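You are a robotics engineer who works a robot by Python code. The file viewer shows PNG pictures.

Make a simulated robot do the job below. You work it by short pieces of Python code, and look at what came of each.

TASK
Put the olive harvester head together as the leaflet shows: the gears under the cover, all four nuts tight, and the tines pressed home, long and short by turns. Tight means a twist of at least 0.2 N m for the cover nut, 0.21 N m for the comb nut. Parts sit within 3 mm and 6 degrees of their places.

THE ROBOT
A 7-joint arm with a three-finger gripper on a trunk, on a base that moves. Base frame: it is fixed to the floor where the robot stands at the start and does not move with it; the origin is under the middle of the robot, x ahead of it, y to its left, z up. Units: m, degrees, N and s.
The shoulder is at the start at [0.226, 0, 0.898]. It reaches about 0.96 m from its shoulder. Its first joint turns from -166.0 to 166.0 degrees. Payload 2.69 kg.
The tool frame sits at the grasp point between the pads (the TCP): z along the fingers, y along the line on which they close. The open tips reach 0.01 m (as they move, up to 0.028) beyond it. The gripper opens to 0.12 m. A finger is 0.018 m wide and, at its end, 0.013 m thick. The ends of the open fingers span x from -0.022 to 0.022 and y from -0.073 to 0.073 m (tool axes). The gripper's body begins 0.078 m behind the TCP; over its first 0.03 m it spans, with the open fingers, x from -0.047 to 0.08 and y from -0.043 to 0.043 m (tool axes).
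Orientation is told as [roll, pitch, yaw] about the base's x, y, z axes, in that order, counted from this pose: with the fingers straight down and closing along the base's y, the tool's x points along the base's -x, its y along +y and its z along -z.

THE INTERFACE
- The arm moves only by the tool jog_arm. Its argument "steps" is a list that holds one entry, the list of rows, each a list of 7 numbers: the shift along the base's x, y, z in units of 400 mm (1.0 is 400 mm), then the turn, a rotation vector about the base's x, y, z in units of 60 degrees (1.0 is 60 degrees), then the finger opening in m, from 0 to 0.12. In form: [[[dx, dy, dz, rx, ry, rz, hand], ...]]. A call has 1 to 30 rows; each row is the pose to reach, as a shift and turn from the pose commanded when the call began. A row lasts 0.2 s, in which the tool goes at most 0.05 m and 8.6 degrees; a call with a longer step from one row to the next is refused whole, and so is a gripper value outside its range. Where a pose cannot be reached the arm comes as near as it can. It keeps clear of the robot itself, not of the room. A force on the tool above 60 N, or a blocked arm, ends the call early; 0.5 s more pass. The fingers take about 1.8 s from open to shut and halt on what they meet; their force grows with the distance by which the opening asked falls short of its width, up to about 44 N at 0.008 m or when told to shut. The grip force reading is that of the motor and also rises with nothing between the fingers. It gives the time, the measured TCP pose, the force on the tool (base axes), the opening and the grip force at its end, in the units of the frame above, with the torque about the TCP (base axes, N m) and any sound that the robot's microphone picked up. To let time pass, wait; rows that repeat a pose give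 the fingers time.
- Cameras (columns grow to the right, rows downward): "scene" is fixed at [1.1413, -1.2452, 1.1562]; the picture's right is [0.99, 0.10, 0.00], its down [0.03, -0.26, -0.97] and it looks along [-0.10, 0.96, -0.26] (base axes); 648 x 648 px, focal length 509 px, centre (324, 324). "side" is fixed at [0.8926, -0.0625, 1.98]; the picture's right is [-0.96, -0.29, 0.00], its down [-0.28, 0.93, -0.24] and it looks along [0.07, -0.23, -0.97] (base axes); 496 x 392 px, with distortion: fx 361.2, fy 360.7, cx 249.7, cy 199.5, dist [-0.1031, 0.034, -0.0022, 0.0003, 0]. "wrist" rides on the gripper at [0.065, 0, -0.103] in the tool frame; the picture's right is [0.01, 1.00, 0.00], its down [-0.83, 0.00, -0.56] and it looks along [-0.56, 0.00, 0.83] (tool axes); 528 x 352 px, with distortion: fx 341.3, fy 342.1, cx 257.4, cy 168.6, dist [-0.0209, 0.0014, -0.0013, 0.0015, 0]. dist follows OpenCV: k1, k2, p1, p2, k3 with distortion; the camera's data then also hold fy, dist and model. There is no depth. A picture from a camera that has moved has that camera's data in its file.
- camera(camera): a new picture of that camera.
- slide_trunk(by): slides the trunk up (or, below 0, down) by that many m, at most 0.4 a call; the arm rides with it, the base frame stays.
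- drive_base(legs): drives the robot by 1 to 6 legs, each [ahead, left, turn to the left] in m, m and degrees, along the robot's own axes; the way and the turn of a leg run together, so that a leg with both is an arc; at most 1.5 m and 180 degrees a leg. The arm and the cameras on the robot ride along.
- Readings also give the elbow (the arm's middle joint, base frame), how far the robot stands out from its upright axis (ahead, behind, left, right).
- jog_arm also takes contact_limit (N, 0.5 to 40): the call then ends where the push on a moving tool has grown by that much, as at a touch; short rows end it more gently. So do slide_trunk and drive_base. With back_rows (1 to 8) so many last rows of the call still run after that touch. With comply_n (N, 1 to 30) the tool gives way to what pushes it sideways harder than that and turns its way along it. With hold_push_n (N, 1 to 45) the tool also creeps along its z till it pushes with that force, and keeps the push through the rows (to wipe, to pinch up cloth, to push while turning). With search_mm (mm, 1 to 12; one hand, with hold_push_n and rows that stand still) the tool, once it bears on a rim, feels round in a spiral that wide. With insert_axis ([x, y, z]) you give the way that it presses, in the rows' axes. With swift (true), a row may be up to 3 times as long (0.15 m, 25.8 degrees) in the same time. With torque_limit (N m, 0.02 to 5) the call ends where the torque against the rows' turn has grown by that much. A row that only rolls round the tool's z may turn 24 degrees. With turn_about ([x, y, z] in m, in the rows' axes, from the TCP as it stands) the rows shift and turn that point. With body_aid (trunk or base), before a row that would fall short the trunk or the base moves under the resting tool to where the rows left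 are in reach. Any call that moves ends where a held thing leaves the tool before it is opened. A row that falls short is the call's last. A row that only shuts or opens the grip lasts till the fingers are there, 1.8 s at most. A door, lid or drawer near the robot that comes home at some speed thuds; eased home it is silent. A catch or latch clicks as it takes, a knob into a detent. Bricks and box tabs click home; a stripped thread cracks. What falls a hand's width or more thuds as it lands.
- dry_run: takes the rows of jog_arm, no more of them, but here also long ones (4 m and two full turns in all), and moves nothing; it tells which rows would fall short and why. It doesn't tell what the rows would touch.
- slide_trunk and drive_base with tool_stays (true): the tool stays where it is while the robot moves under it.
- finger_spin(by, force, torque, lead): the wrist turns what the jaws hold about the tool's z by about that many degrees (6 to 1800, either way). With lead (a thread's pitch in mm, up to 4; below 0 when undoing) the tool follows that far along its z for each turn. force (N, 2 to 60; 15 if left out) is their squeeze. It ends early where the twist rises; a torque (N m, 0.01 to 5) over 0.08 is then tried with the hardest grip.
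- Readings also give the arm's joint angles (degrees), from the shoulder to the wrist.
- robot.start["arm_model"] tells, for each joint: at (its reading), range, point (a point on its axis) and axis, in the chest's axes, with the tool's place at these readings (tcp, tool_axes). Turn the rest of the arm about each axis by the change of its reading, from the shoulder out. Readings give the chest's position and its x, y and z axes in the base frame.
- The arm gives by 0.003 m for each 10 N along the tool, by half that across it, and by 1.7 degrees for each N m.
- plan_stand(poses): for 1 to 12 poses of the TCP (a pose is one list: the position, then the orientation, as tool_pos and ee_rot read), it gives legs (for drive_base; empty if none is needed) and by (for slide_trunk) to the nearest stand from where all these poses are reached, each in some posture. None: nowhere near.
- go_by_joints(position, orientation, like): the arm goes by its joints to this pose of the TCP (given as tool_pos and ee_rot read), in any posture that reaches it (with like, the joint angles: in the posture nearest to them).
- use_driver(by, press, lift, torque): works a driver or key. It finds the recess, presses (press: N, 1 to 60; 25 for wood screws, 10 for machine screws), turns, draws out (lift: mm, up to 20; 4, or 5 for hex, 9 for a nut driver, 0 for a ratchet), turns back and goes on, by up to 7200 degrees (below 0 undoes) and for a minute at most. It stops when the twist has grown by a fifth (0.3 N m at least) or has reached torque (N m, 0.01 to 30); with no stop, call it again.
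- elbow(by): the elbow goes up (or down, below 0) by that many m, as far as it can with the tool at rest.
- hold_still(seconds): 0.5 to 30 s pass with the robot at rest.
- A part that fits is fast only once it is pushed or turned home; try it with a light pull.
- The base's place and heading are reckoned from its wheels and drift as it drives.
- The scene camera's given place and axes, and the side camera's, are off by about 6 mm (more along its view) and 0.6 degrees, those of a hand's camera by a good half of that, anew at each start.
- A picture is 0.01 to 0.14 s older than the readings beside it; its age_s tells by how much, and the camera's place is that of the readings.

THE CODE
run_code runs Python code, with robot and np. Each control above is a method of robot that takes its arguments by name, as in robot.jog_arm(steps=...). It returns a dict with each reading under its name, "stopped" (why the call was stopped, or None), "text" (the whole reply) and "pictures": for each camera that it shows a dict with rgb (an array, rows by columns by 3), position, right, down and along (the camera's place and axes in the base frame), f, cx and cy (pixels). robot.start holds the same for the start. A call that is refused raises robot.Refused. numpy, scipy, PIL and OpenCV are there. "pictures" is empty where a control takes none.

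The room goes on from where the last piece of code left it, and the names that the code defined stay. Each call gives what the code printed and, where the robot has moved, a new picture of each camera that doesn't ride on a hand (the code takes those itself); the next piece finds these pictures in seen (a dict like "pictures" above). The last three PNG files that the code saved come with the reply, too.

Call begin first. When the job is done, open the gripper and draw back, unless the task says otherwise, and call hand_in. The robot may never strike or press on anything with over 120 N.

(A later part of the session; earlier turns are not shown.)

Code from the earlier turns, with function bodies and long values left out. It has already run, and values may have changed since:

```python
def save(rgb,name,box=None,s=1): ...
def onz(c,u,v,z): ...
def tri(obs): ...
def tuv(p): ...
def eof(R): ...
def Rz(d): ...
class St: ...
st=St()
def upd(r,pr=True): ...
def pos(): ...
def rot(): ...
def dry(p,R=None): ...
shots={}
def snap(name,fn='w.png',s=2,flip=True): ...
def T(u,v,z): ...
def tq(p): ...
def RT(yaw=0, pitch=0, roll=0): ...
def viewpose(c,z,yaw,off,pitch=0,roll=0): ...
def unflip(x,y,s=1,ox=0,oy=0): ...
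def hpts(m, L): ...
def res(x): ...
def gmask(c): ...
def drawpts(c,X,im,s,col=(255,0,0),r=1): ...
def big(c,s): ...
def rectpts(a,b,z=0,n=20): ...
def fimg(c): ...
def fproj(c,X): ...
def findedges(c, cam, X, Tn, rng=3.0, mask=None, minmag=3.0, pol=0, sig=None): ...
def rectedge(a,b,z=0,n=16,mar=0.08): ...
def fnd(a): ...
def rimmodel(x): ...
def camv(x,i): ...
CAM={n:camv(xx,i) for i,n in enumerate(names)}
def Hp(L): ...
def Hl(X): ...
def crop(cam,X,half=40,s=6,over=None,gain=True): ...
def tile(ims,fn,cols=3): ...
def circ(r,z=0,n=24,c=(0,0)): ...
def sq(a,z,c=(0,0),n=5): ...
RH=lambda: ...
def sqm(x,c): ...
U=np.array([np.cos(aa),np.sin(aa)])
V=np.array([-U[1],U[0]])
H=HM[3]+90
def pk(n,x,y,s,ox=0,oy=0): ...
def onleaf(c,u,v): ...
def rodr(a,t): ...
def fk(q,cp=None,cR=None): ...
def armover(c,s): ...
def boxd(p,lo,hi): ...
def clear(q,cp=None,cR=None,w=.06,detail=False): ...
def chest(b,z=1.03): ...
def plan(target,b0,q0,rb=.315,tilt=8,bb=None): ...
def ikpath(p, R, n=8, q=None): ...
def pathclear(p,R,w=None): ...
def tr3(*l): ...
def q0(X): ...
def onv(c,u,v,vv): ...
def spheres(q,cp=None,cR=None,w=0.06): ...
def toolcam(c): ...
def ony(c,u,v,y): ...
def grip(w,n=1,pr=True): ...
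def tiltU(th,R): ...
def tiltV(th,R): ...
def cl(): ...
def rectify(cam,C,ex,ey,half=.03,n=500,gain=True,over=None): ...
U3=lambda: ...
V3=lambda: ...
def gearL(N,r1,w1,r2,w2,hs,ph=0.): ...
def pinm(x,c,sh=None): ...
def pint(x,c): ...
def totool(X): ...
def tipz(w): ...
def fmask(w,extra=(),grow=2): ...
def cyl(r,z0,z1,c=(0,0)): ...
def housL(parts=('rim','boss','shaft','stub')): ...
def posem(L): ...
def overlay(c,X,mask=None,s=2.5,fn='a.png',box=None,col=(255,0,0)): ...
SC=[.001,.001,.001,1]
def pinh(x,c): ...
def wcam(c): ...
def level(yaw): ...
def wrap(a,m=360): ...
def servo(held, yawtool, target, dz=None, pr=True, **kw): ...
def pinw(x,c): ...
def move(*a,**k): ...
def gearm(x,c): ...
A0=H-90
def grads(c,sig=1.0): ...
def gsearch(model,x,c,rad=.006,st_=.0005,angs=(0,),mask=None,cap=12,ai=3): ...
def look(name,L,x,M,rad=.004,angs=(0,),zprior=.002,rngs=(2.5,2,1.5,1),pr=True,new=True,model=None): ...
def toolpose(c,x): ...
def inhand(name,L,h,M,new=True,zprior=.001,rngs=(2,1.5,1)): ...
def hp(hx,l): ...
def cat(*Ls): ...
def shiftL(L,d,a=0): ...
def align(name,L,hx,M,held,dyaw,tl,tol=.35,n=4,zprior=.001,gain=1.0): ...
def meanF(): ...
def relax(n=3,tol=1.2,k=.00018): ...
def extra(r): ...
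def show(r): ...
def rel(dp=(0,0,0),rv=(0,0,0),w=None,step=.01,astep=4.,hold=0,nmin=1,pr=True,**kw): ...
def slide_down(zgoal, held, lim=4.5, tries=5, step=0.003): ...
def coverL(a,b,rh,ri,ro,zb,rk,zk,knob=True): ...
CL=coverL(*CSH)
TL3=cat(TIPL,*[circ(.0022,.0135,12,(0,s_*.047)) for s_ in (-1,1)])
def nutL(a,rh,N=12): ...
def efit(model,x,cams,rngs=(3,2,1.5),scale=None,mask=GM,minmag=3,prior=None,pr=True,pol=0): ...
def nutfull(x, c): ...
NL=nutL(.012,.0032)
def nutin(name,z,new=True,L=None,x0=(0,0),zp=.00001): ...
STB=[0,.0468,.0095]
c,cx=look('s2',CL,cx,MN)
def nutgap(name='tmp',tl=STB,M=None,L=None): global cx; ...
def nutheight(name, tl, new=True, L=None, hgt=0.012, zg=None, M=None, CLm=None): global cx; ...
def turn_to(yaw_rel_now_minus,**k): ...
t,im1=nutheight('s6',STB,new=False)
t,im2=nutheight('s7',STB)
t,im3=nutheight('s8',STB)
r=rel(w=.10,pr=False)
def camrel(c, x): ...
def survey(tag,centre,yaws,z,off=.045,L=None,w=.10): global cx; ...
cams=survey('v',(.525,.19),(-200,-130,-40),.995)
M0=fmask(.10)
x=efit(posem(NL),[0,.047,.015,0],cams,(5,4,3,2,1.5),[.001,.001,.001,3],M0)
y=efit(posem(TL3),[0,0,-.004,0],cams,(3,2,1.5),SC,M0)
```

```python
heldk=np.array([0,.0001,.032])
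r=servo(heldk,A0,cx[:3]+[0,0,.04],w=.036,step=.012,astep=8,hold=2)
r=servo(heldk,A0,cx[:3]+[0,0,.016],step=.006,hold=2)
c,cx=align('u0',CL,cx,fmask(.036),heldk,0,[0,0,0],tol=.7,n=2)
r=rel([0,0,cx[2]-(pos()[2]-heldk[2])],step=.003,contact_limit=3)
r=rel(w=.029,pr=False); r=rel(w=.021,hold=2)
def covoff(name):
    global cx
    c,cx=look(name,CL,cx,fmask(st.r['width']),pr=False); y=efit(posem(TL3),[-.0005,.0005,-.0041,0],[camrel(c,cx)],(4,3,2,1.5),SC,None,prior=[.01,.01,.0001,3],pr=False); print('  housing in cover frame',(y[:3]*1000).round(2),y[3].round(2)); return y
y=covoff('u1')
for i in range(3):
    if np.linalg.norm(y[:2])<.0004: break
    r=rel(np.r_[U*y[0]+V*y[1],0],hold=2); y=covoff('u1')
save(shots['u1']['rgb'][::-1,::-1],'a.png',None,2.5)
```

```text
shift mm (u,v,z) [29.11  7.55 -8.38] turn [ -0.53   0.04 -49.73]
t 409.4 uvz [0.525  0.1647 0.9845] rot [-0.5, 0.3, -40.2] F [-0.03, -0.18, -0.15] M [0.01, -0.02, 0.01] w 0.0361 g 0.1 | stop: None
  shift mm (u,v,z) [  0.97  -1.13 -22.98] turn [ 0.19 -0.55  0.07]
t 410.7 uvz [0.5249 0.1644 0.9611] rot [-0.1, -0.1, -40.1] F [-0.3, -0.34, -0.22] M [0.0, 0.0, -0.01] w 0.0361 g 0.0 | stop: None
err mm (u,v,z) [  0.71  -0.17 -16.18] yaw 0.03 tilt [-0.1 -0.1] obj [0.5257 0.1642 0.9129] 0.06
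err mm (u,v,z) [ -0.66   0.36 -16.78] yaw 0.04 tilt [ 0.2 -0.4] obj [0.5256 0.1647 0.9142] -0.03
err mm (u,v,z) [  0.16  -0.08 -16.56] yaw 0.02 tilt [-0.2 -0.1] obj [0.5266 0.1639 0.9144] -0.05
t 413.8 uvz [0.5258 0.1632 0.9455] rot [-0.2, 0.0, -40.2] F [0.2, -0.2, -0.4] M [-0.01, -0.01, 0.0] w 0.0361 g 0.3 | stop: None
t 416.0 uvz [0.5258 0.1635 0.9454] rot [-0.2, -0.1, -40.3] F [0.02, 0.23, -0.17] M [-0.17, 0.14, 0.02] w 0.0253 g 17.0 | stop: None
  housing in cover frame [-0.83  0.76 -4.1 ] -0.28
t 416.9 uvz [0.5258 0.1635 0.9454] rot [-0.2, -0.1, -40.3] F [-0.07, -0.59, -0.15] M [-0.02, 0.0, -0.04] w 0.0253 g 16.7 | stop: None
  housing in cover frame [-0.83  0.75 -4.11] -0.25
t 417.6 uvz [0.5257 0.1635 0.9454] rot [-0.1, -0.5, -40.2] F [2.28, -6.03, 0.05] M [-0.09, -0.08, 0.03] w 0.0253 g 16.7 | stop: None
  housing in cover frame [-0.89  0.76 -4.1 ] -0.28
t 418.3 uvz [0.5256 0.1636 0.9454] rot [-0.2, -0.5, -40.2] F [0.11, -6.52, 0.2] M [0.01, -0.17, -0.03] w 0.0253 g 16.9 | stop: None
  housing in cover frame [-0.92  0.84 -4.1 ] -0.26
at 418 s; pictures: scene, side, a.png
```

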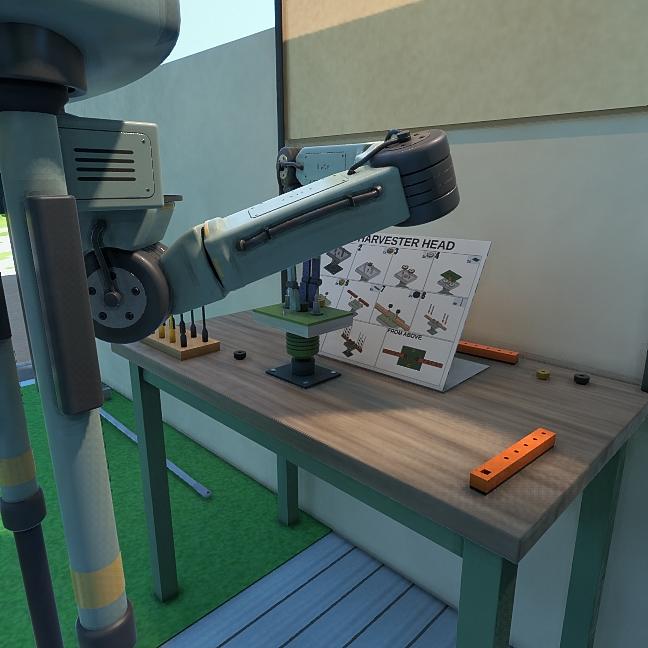

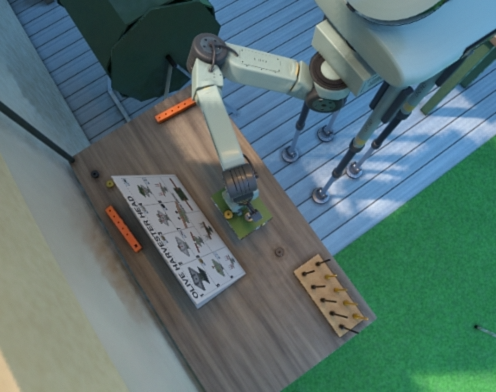

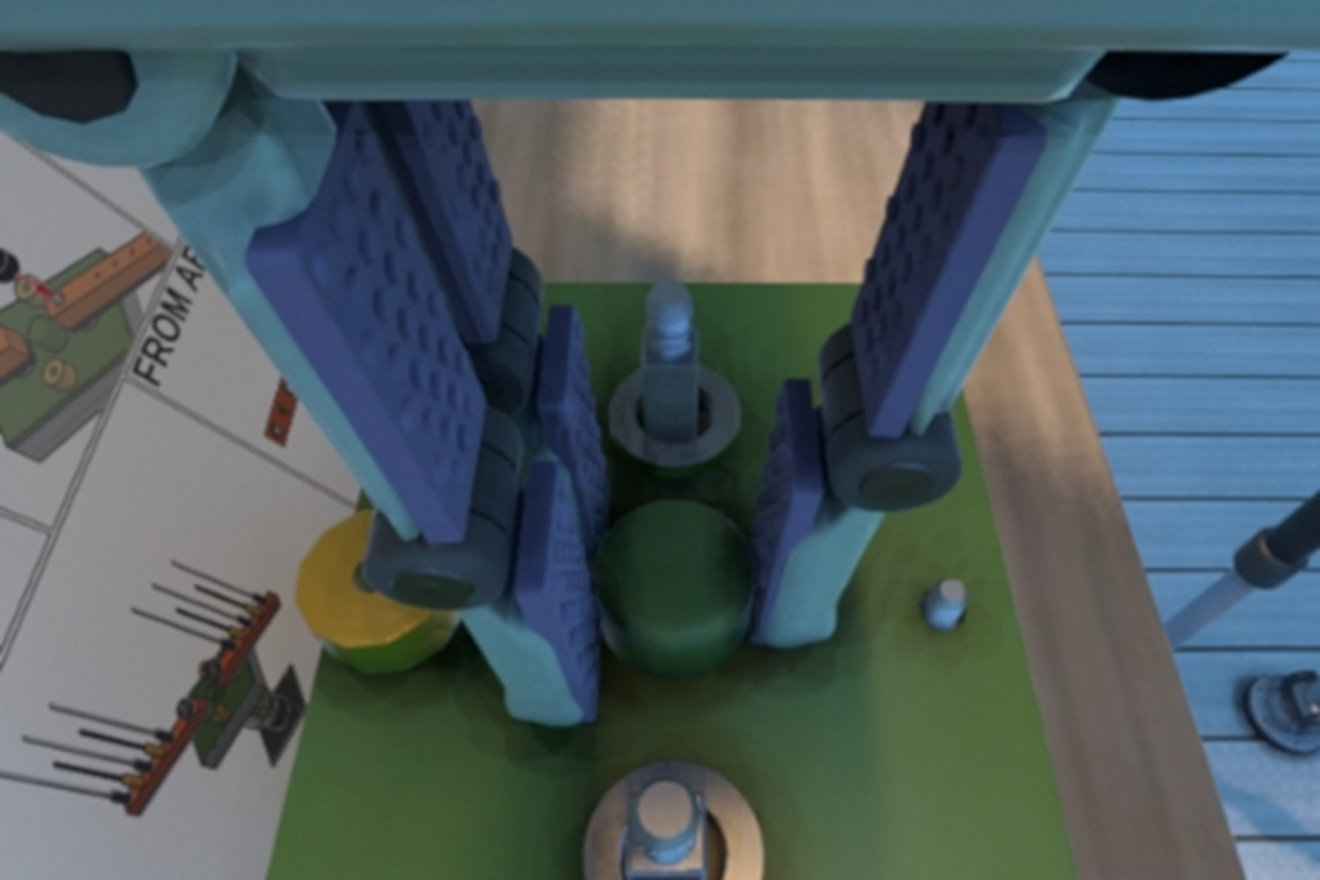

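```python
relax(4,1.0)
r=rel(w=.033,hold=1); r=rel([0,0,.06],step=.012,pr=False)
p,R=T(.41,.215,1.0),RT(-90,25)
print(dry(p,R)); r=move(p,R,w=.10,pr=False)
p,R=T(.41,.215,.935),RT(-90,42)
t=dry(p,R); print(t)
if 'every' in t:
    r=move(p,R,step=.012,hold=2); cl()
    c,cx=look('v5',CL,cx,fmask(.1),.005)
    tile([crop(c,hp(cx,[0,.048,.008]),40,12)],'a.png',1); save(c['rgb'][::-1,::-1],'b.png',None,2)
```

```text
F [ 2.35 -0.17  0.03]
t 423.8 uvz [0.5257 0.1637 0.9456] rot [-0.1, -0.1, -40.2] F [0.23, -0.04, -0.54] M [-0.01, -0.01, 0.05] w 0.0325 g 0.0 | stop: None
every row is in reach
every row is in reach
t 428.4 uvz [0.4097 0.2127 0.9347] rot [-0.2, -42.0, -39.7] F [0.12, 0.18, -0.13] M [-0.01, 0.02, 0.02] w 0.0999 g 0.1 | stop: None
  q [-7.7, 117.5, -114.6, 77.8, -68.1, 115.2, -16.9] elb [0.5835 0.0899 1.1837] tcp [0.4097 0.2127 0.9347] {'leaf': (0.059, 'grip'), 'tines': (0.044, 'grip'), 'housing': (0.042, 'grip')}
fit [  0.9893  -0.2993   0.914  -40.1137] n 111 med 0.21
at 428 s; pictures: scene, side, a.png, b.png
```

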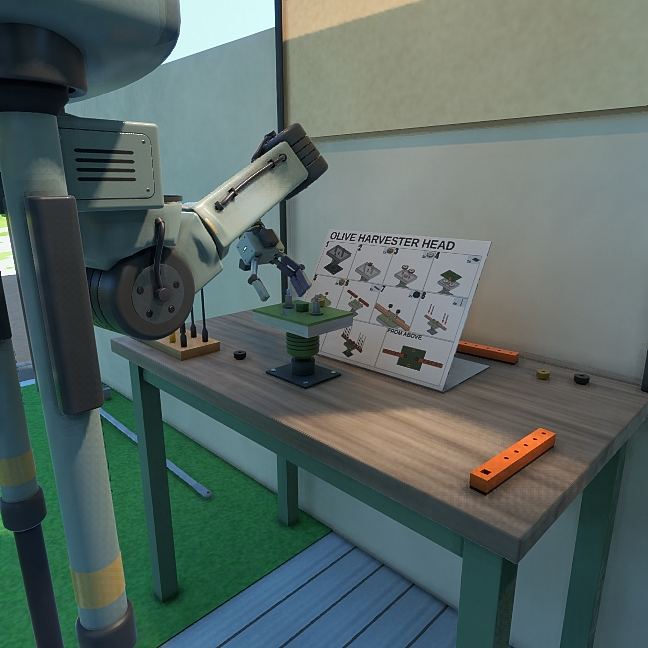

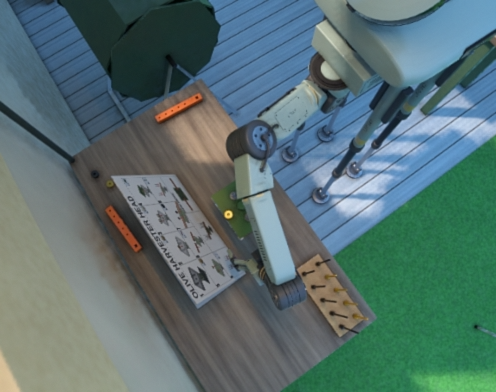

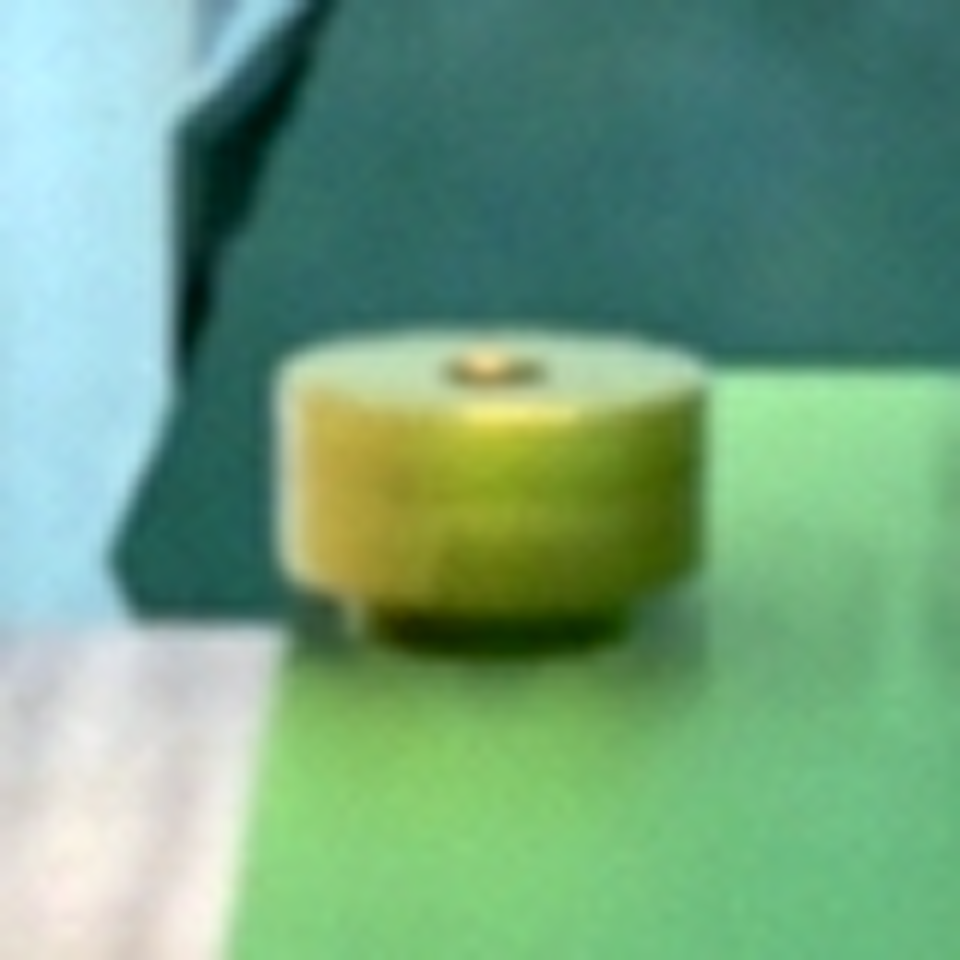

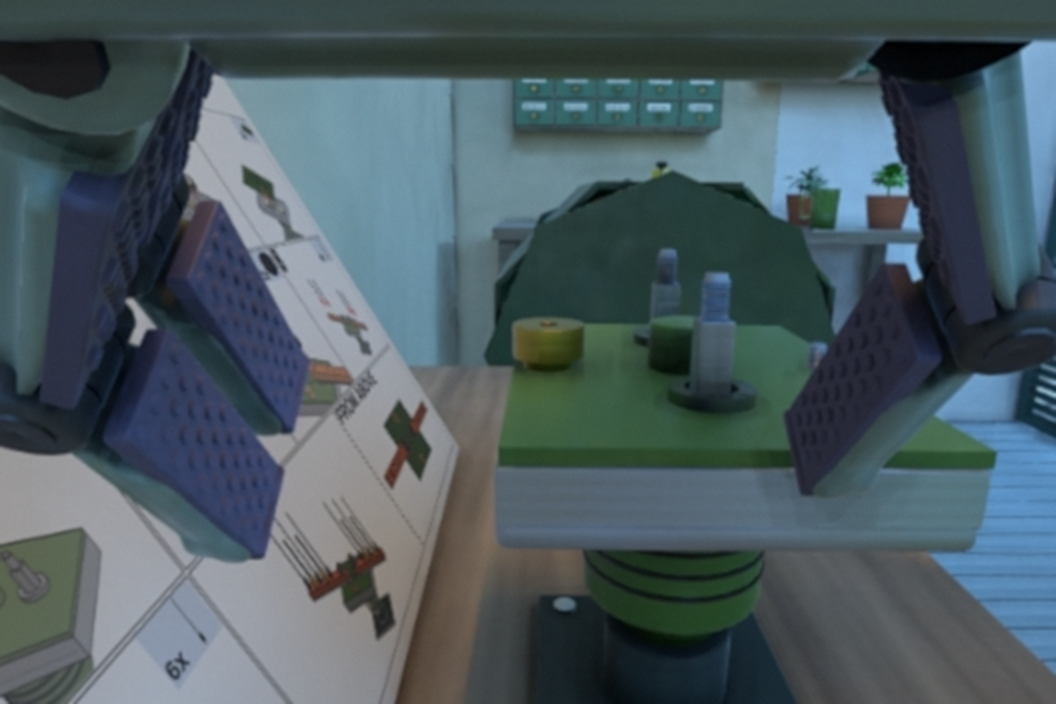

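```python
r=move(T(.43,.215,1.0),RT(-90,25),step=.015,pr=False)
STB=np.array([-.0009,.0479,.015]); heldt=np.array([0,.0003,.018])
nyaw=wrap(cx[3]+5.9-A0,30)
r=servo(heldt,A0+nyaw,hp(cx,STB)+[0,0,.045],w=.033,step=.02,hold=1)
r=servo(heldt,A0+nyaw,hp(cx,STB)+[0,0,.014],step=.008,hold=2)
def nutfit(name,tl,L=None,CLm=None,new=True,pr=True):
    # nut at a known height over the cover: its centre and turn in the tool frame
    global cx
    c,cx=look(name,CL if CLm is None else CLm,cx,fmask(st.r['width'],[cyl(.015,.016,.034)]),pr=False,new=new)
    t=c['tR'].T@(hp(cx,tl)-c['tp']); L=NL if L is None else L
    tc=toolcam(c); m=lambda x,c:(x[:3]+L[0]@Rz(x[3]).T,L[1]@Rz(x[3]).T)
    x=gsearch(m,[*t,0],tc,.002,angs=range(-15,15,3)); x=efit(m,x,[tc],(2,1.5,1),SC,None,prior=[.01,.01,.00001,10],pr=False)
    ang=wrap(eof(c['tR'])[2]-x[3]-cx[3],30)
    if pr: print('  nut in tool',(x[:3]*1000).round(2),'turn in tool',round(wrap(x[3],30),1),'| axis in tool',(t[:2]*1000).round(2),'| nut angle on cover',round(ang,1))
    return x,ang,crop(tc,x[:3],45,6,over=m(x,0)[0])
x,a,im=nutfit('t0',STB)
r=rel(rot()@(x[:3]-heldt),[0,0,-wrap(x[3],30)],step=.003,contact_limit=3,hold=1)
x,a,im=nutfit('t1',STB)
if np.linalg.norm(x[:2]-heldt[:2])>.0007:
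    r=rel(rot()@(x[:3]-heldt)*[.8,.8,0],hold=2); x,a,im=nutfit('t1',STB)
r=rel(w=.027,pr=False); r=rel(w=.014,hold=2); relax()
def torq(n=4):
    return np.mean([robot.jog_arm(steps=[[[0,0,0,0,0,0,st.w]]])['moment'] for _ in range(n)],0)
print('M',torq())
for i in range(8):
    r=rel(rv=[0,0,-.5],hold=1,pr=False); Mz=torq(3)[2]; print(i,'yaw',r['ee_rot'][2],'Mz',round(Mz,3))
    if Mz>.27: break
x,a,im2=nutfit('t2',STB); tile([im,im2],'a.png',2)
```

```text
shift mm (u,v,z) [95.93 -6.54 -7.4 ] turn [15.03 19.99  5.77]
t 431.8 uvz [0.5258 0.2099 0.9909] rot [0.0, 0.2, -34.3] F [-0.3, 0.0, -0.1] M [0.0, 0.0, 0.02] w 0.033 g 0.0 | stop: None
  shift mm (u,v,z) [ -0.9   0.5 -29.9] turn [-0.11 -0.17  0.09]
t 433.0 uvz [0.5251 0.2111 0.9632] rot [0.1, 0.0, -34.6] F [0.34, 0.14, -0.98] M [0.01, 0.02, 0.0] w 0.033 g 0.1 | stop: None
  nut in tool [-0.28  1.34 34.85] turn in tool -0.5 | axis in tool [-0.2   1.29] | nut angle on cover 6.3
t 434.6 uvz [0.5244 0.2122 0.9455] rot [0.2, 0.0, -34.0] F [-0.3, 1.1, 0.8] M [0.01, 0.0, -0.03] w 0.033 g 0.1 | stop: None
  nut in tool [-0.36 -0.07 16.84] turn in tool -2.4 | axis in tool [-0.21 -0.09] | nut angle on cover 8.7
t 436.6 uvz [0.5245 0.2119 0.9454] rot [0.1, -0.1, -33.7] F [-0.32, -0.44, 0.23] M [-0.01, 0.07, -0.09] w 0.0225 g 42.2 | stop: None
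  F [-0.25 -0.29 -0.05]
M [ 0.005   0.0225 -0.035 ]
0 yaw -33.7 Mz 0.113
1 yaw -34.1 Mz 0.187
2 yaw -34.7 Mz 0.15
3 yaw -35.1 Mz 0.147
4 yaw -35.8 Mz 0.137
5 yaw -36.2 Mz 0.123
6 yaw -36.9 Mz 0.163
7 yaw -37.4 Mz 0.153
  nut in tool [-0.06  0.31 16.53] turn in tool -0.1 | axis in tool [0.11 0.3 ] | nut angle on cover 2.8
at 451 s; pictures: scene, side, a.png
```

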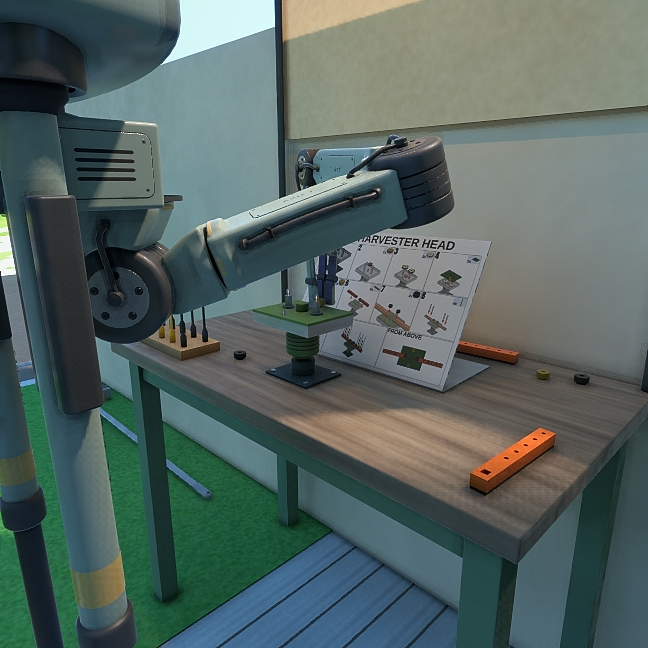

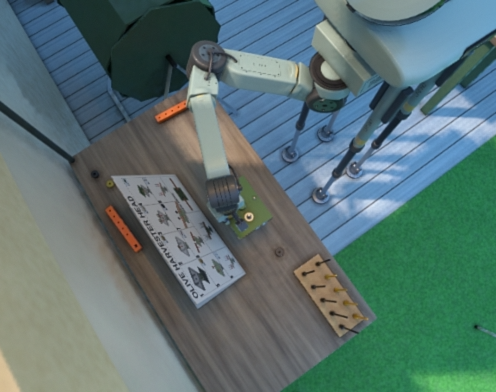

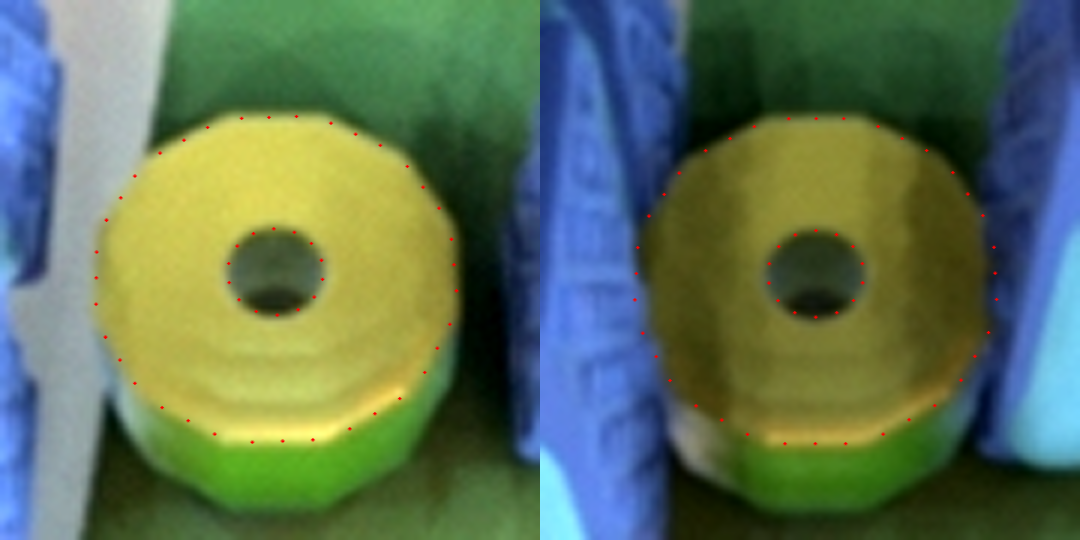

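```python
def tighten(goal=.28,stepdeg=3,maxdeg=90,pitch=.001):
    done=0;log=[]
    while done<maxdeg:
        r=rel([0,0,-pitch*stepdeg/360],rv=[0,0,-stepdeg],astep=1.5,pr=False); done+=stepdeg
        Mz=(r['moment'][2]+2*torq(2)[2])/3; log.append((done,round(float(Mz),3)))
        if Mz>goal-.02:
            Mz=torq(6)[2]; log.append(('check',round(float(Mz),3)))
            if Mz>goal-.01: break
    print(log); show(r); return Mz
Mz=tighten(.28,3,75)
x,a,im2=nutfit('t3',STB)
```

```text
[(3, 0.217), (6, 0.23), (9, 0.223), (12, 0.243), (15, 0.223), (18, 0.223), (21, 0.233), (24, 0.21), (27, 0.177), (30, 0.23), (33, 0.257), (36, 0.223), (39, 0.207), (42, 0.243), (45, 0.243), (48, 0.263), ('check', 0.105), (51, 0.297), ('check', 0.11), (54, 0.277), ('check', 0.123), (57, 0.32), ('check', 0.117), (60, 0.33), ('check', 0.133), (63, 0.343), ('check', 0.142), (66, 0.32), ('check', 0.145), (69, 0.343), ('check', 0.168), (72, 0.41), ('check', 0.15), (75, 0.38), ('check', 0.162)]
t 498.0 uvz [0.5242 0.2132 0.9446] rot [0.0, 0.2, -111.5] F [1.8, 7.6, 1.1] M [0.18, 0.04, 0.55] w 0.0225 g 42.5 | stop: None
  nut in tool [-0.95 -0.22 16.07] turn in tool -8.8 | axis in tool [-0.88 -0.19] | nut angle on cover -3.3
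at 500 s; pictures: scene, side
```

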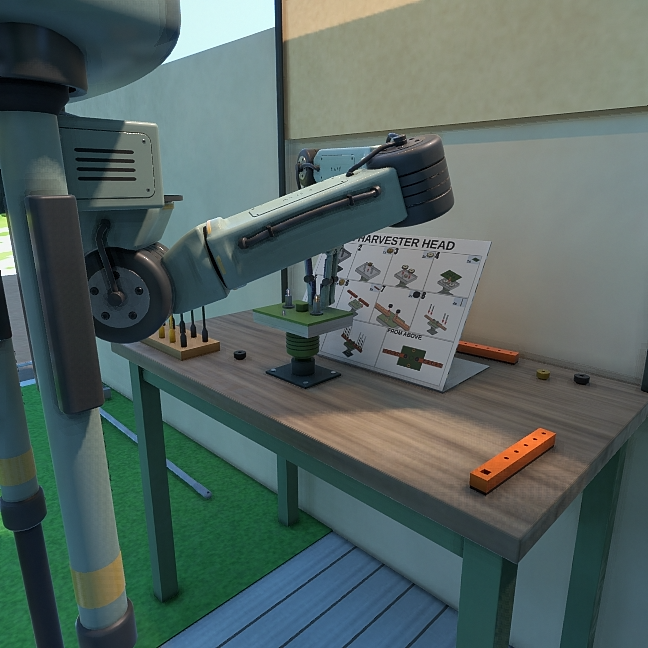

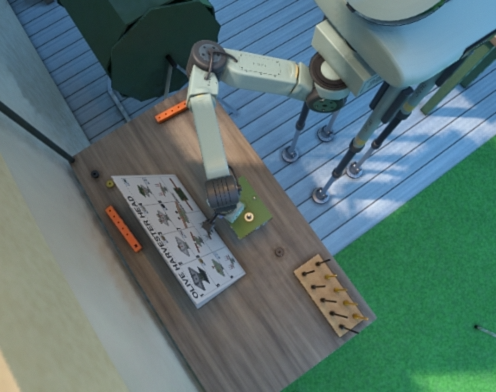

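```python
r=rel(w=.031,hold=2)
x,a,im=nutfit('t4',STB)
x,a,im0=nutfit('t3',STB,new=False)
r=rel([0,0,.07],step=.012)
tile([im0,im],'a.png',2)
```

```text
t 502.1 uvz [0.5242 0.2132 0.9446] rot [0.0, 0.0, -112.3] F [-0.53, 0.08, -0.15] M [0.01, -0.01, -0.02] w 0.0303 g 0.1 | stop: None
  nut in tool [-0.85 -0.18 15.85] turn in tool -6.4 | axis in tool [-0.94 -0.07] | nut angle on cover -5.6
  nut in tool [-0.95 -0.22 16.07] turn in tool -8.8 | axis in tool [-0.91 -0.18] | nut angle on cover -3.4
t 503.7 uvz [0.5264 0.2109 1.0154] rot [0.1, -0.3, -113.0] F [-0.1, 0.3, 0.1] M [-0.03, -0.03, 0.01] w 0.0303 g 0.0 | stop: None
at 504 s; pictures: scene, side, a.png
```

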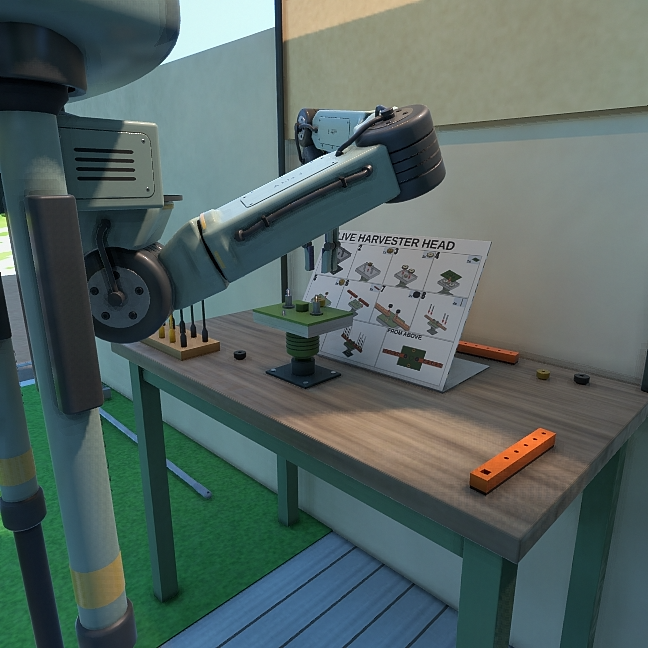

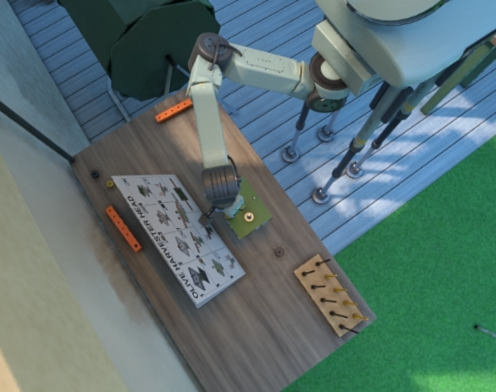

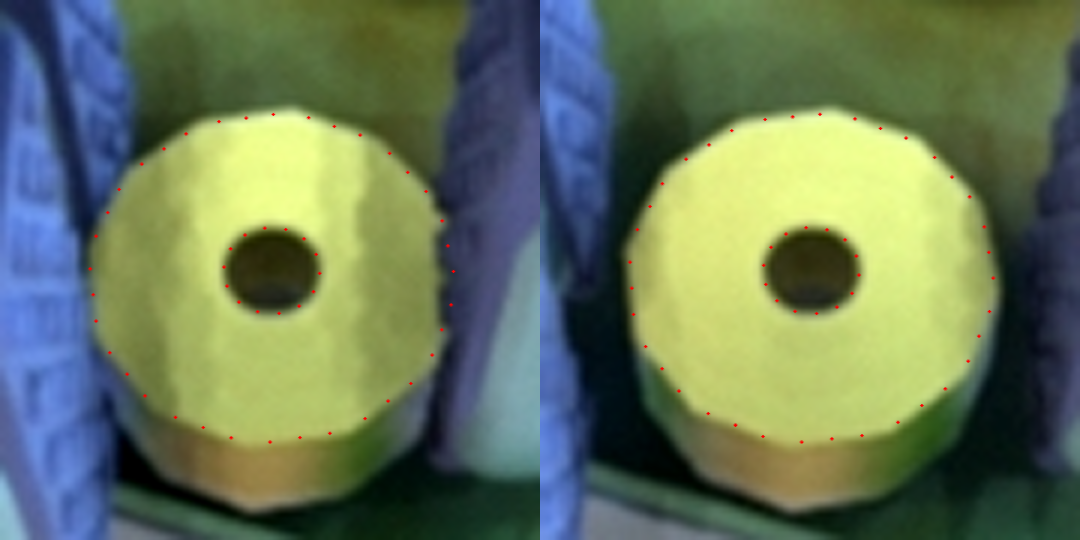

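```python
r=move(T(.62,.17,1.04),RT(-100),step=.03,pr=False)
def combL(x0,x1,hw,hs,h0,dh,rh):
    a=(x1-x0)/2; R_=rectedge(a,hw,0,14,.06); keep=np.r_[np.arange(14),np.arange(14,28)[::3],np.arange(28,42),np.arange(42,56)[::3]]
    return cat(shiftL((R_[0][keep],R_[1][keep]),[(x0+x1)/2,0,0]),rectedge(hs,hs,0,4,.2),*[circ(rh,0,10,(h0+i*dh,0)) for i in range(5)])
c=CAM['g1']
for x_,y_ in ((814,215),(687,209),(621,206),(555,203),(490,200),(425,198),(857,196),(402,177),(858,239),(387,215)): print(tq(onz(c,*unflip(x_,y_,2.5),.8025)))
print('bottom',tq(onz(c,*unflip(849,274,2.5),.7818)),tq(onz(c,*unflip(402,256,2.5),.7818)))
tile([crop(wcam(shots['g6']),T(.98,.1,.795),70,6),crop(CAM['p6'],T(.63,.513,.795),70,6)],'a.png',2)
cb=T(0.712,0.52,0.818)
for u in (70,78,86):
    plan(cb,[u/100,-.325,0],[14,120,-120,72,-36,64,120],.315,1,[(u,u),(-32.5,-32.5),(0,0)])
```

```text
[0.9749 0.0562 0.8025]
[0.9782 0.1056 0.8025]
[0.9799 0.1314 0.8025]
[0.9817 0.1574 0.8025]
[0.9835 0.1831 0.8025]
[0.9848 0.209  0.8025]
[0.9862 0.0381 0.8025]
[0.9977 0.2205 0.8025]
[0.9615 0.0407 0.8025]
[0.9749 0.2222 0.8025]
bottom [0.9641 0.0404 0.7818] [0.9743 0.2217 0.7818]
True base [ 70.  -32.5   0. ] q [  25.  120. -136.   72.  -42.   65.  120.] clr 0.9 elb [0.817 0.205 1.188] wrist [0.712 0.524 1.053] rot [ 1.  0. 82.] {'leaf': (0.009, 'fore'), 'wall': (0.011, 'grip'), 'tines': (0.35, 'sh'), 'housing': (0.15, 'sh'), 'table': (0.055, 'grip'), 'panel': (0.137, 'fore'), 'postL': (0.608, 'wrist'), 'postR': (0.211, 'grip')}
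True base [ 78.  -32.5   0. ] q [  17.  120. -137.   71.  -41.   65.  120.] clr 1.0 elb [0.852 0.219 1.188] wrist [0.71  0.523 1.053] rot [ 1.  1. 89.] {'leaf': (0.01, 'fore'), 'wall': (0.01, 'grip'), 'tines': (0.427, 'sh'), 'housing': (0.188, 'sh'), 'table': (0.055, 'grip'), 'panel': (0.135, 'fore'), 'postL': (0.608, 'wrist'), 'postR': (0.21, 'grip')}
True base [ 86.  -32.5   0. ] q [   6.  120. -143.   67.  -35.   65.  108.] clr 1.2 elb [0.873 0.228 1.185] wrist [0.713 0.524 1.053] rot [  1.  -0. 104.] {'leaf': (0.012, 'fore'), 'wall': (0.012, 'grip'), 'tines': (0.505, 'sh'), 'housing': (0.244, 'sh'), 'table': (0.055, 'grip'), 'panel': (0.134, 'fore'), 'postL': (0.611, 'wrist'), 'postR': (0.21, 'grip')}
at 506 s; pictures: scene, side, a.png
```

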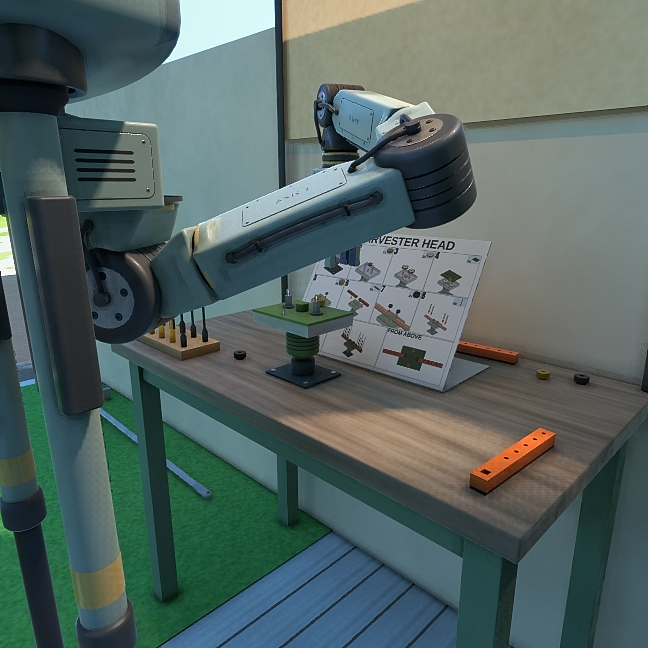

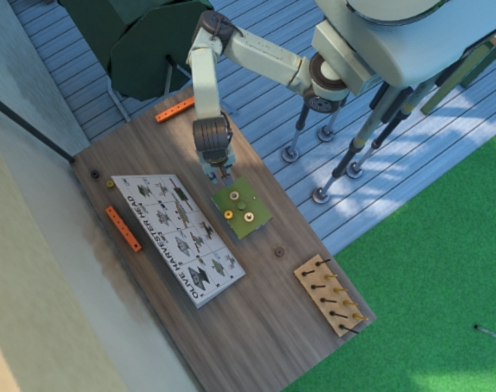

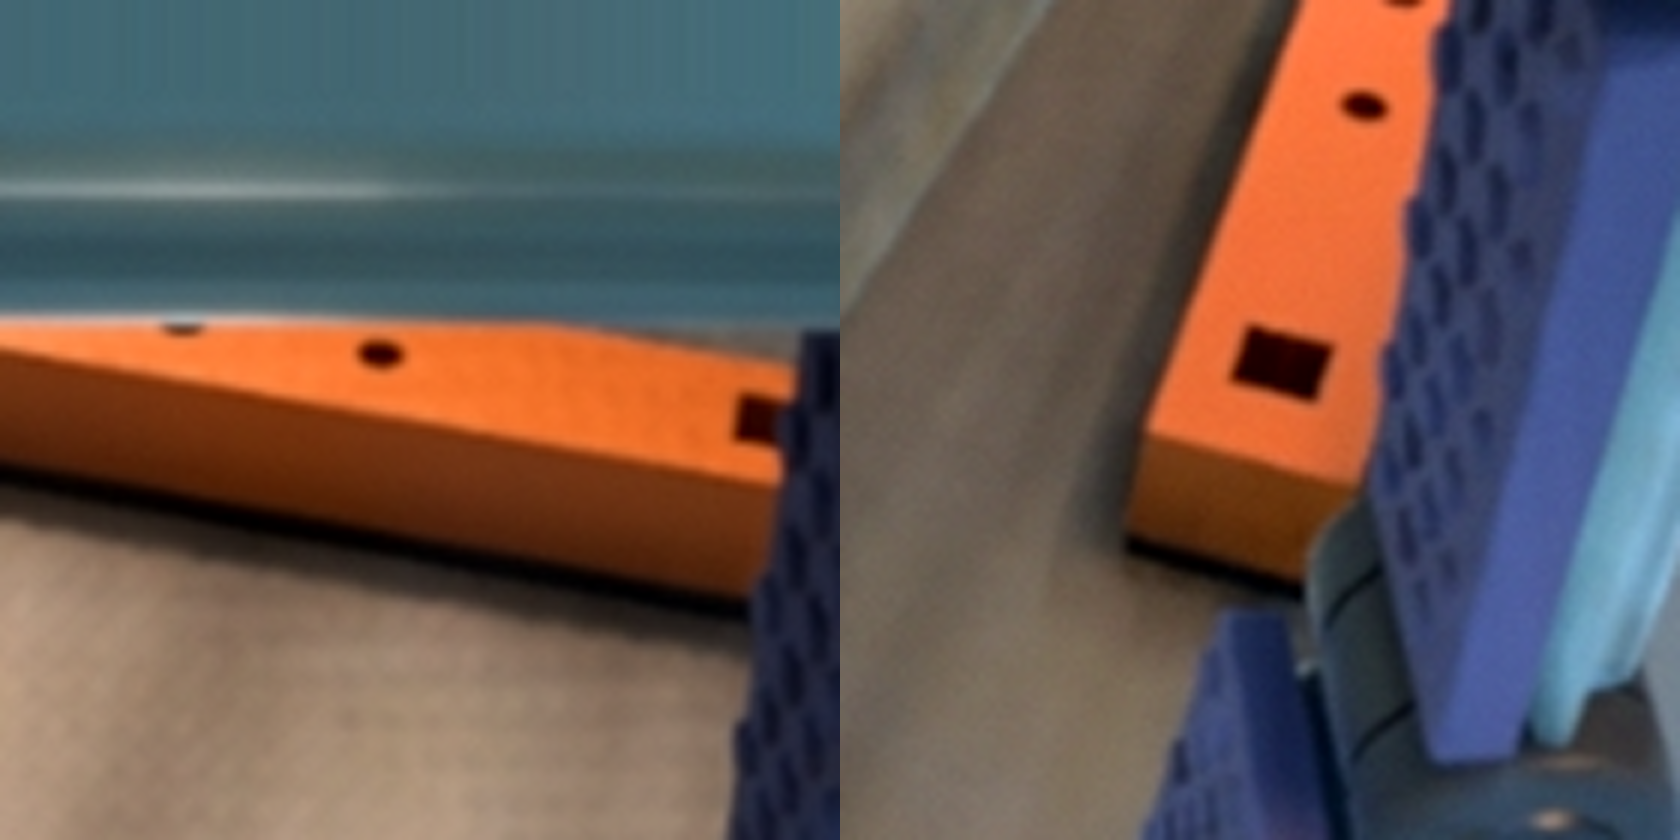

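```python
r=move(T(.70,.15,1.05),RT(-100),step=.03,pr=False)
b=tuv(st.r['robot x, y, heading']); print(b,st.r['robot x, y, heading'][2]-H)
r=upd(robot.drive_base(legs=[[-0.328-b[1],-(0.78-b[0]),0]],contact_limit=10)); extra(r); print(tuv(r['robot x, y, heading']),r['robot x, y, heading'][2]-H)
for p,R in ((T(.90,.33,1.03),RT(-180)),(T(.91,.46,.90),RT(-270))):
    t=dry(p,R); print(t)
    if 'every' not in t: break
    r=move(p,R,w=.06,step=.025,astep=7,hold=2); cl()
CAM['f0']=wcam(snap('f0','a.png',2.5))
```

```text
[ 0.6585 -0.4531] -0.3705189973095102
t 511.4 uvz [0.8243 0.271  1.0499] rot [0.0, 0.0, -50.1] F [-0.9, 0.4, 0.4] M [0.02, 0.02, -0.03] w 0.0303 g 0.0 | stop: None
[ 0.7776 -0.3339] -0.570518997309513
every row is in reach
t 514.3 uvz [0.8984 0.3298 1.029 ] rot [-0.2, -0.2, -130.1] F [0.36, 0.06, -0.26] M [-0.02, -0.02, 0.01] w 0.0598 g 0.0 | stop: None
  q [72.1, 116.0, -74.9, 101.7, -61.0, 98.1, 34.9] elb [1.0763 0.0242 1.1962] tcp [0.8984 0.3298 1.029 ] {}
every row is in reach
t 517.4 uvz [0.9114 0.4611 0.9015] rot [0.4, 0.3, 139.9] F [-0.19, -0.04, -0.43] M [0.02, 0.0, 0.0] w 0.0598 g 0.1 | stop: None
  q [53.4, 108.2, -95.6, 81.2, -71.2, 88.1, 116.1] elb [1.0352 0.126  1.1395] tcp [0.9114 0.4611 0.9015] {'postR': (0.053, 'grip')}
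at 517 s; pictures: scene, side, a.png
```

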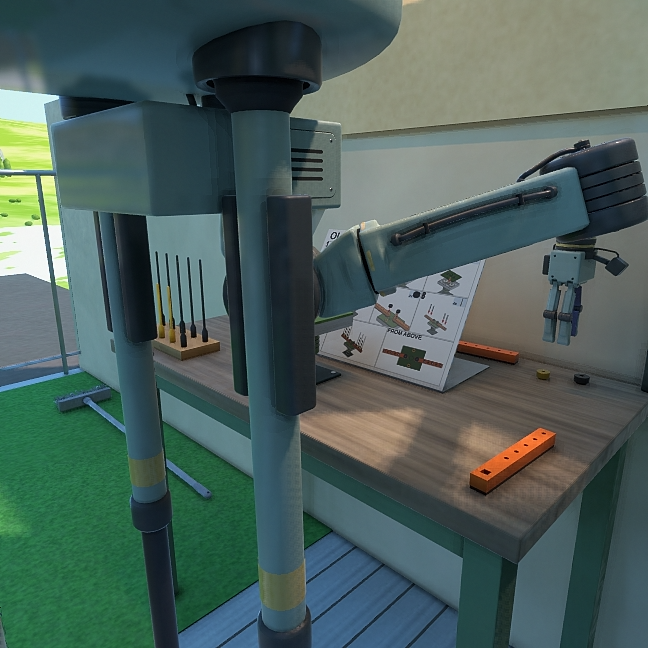

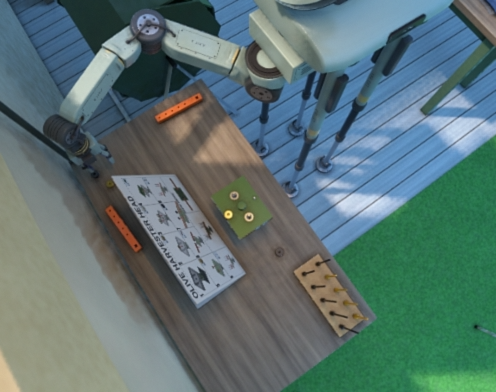

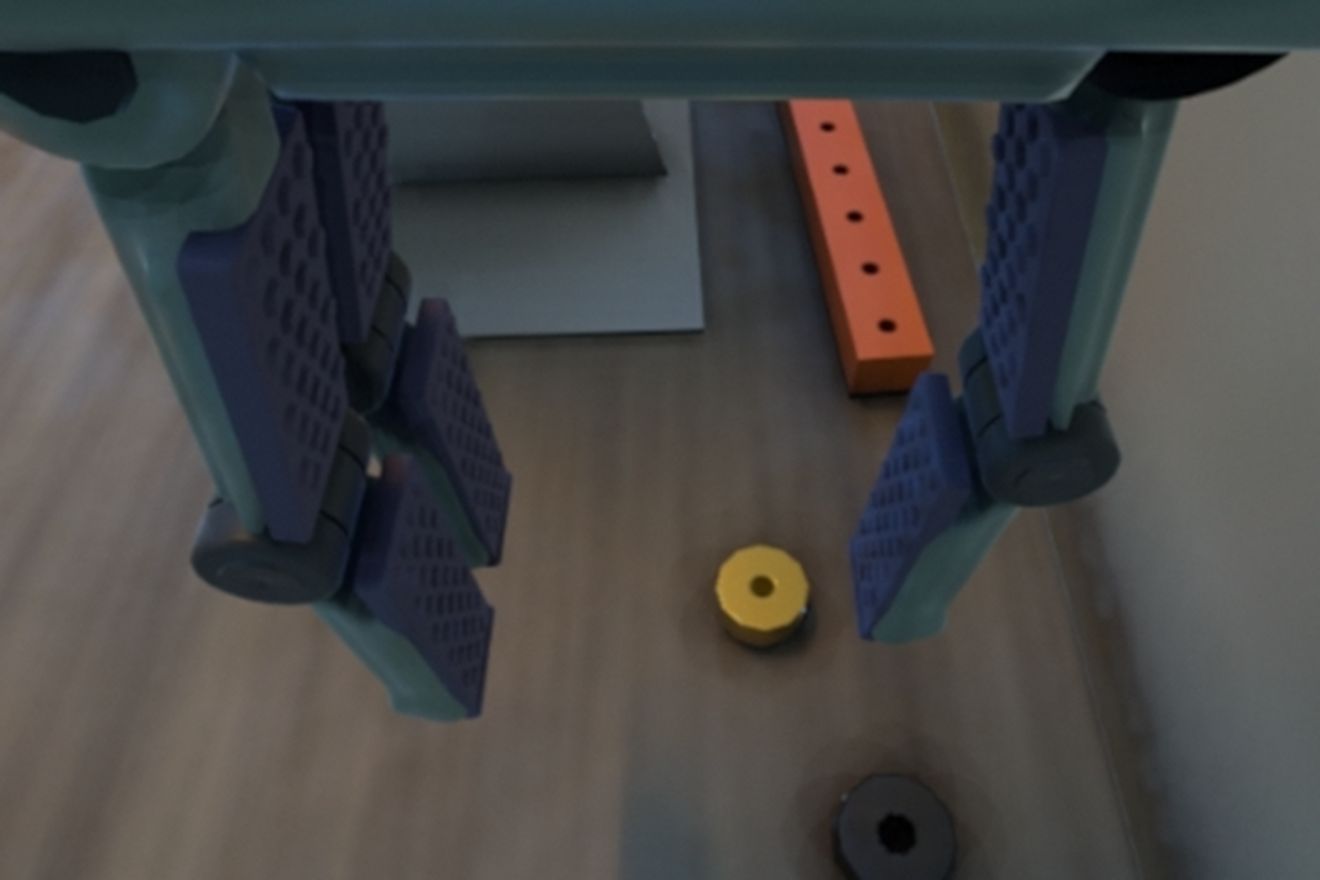

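```python
r=move(T(.92,.47,.88),RT(-180),step=.02,astep=8,pr=False); cl()
r=move(T(.90,.495,.87),RT(-90),step=.02,astep=8,hold=2); cl(); CAM['f1']=wcam(snap('f1',None))
X,e=tri([pk('f0',897,833,2.5),(CAM['f1'],*fproj(CAM['f1'],onz(*pk('f0',897,833,2.5),.795))[0])]); 
b0=onz(*pk('f0',897,833,2.5),.795); print(tq(b0))
for n in ('f0','f1'):
    x=gsearch(posem(nutL(.0135,.0042)),np.r_[b0,A0],CAM[n],.004,angs=range(-15,15,3),cap=5); print(tq(x),x[3]-A0)
x=efit(lambda x,c:posem(nutL(*x[4:]))(x,c),np.r_[x,.0135,.0042],[CAM['f0'],CAM['f1']],(4,3,2,1.5,1),SC+[.0005]*2,None,minmag=1.5); print(tq(x),x[3]-A0); bx=x.copy()
y=gsearch(posem(NL),np.r_[onz(*pk('f0',762,586,2.5),.7965),A0],CAM['f0'],.004,angs=range(-15,15,3))
y=efit(posem(NL),y,[CAM['f0'],CAM['f1']],(4,3,2,1.5,1),SC,None); print(tq(y),y[3]-A0); yx=y.copy()
tile([crop(CAM[n],x[:3],40,7,over=posem(nutL(*x[4:]))(x,0)[0]) for n in ('f0','f1')],'a.png',2)
cm=lambda x,c:posem(combL(*x[4:]))(x,c)
z=gsearch(cm,np.r_[T(.975,.056,.803),A0+86.2,-.016,.166,.012,.0052,.05,.026,.003],CAM['g1'],.004,angs=(-1,0,1))
z=efit(cm,z,[CAM['g1'],CAM['g2']],(4,3,2,1.5,1),SC+[.0005]*7,fmask(.09)*fmask(.072)); print(tq(z),z[3]-A0)
overlay(CAM['g1'],cm(z,0)[0],fn='b.png',box=(350,120,900,320))
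```

```text
q [53.5, 101.6, -91.6, 79.8, -78.2, 90.4, 25.8] elb [1.0467 0.1301 1.1037] tcp [0.9187 0.4708 0.8787] {'wall': (0.031, 'grip'), 'postR': (0.052, 'wrist')}
t 523.4 uvz [0.9017 0.493  0.8701] rot [0.0, 0.0, -40.2] F [0.25, -0.01, 0.42] M [0.01, 0.02, 0.04] w 0.0598 g 0.1 | stop: None
  q [48.6, 98.1, -89.3, 74.8, -82.4, 92.8, -63.9] elb [1.0265 0.151  1.0833] tcp [0.9017 0.493  0.8701] {'wall': (0.038, 'grip'), 'postR': (0.058, 'wrist')}
[0.9358 0.5122 0.795 ]
[0.9355 0.5126 0.795 ] 6.0
[0.9372 0.5114 0.795 ] 0.0
fit [  1.5278  -0.2972   0.7972 -39.234    0.0135   0.0042] n 79 med 0.27
[0.9361 0.5115 0.7972] 0.8955202213902993
fit [  1.4622  -0.2783   0.7963 -54.5124] n 89 med 0.17
[0.8738 0.4837 0.7963] -14.382921919393432
Traceback (most recent call last):
  File "code81", line 14, in <module>
    z=efit(cm,z,[CAM['g1'],CAM['g2']],(4,3,2,1.5,1),SC+[.0005]*7,fmask(.09)*fmask(.072)); print(tq(z),z[3]-A0)
                           ~~~^^^^^^
KeyError: 'g2'
at 523 s; pictures: scene, side, a.png
```

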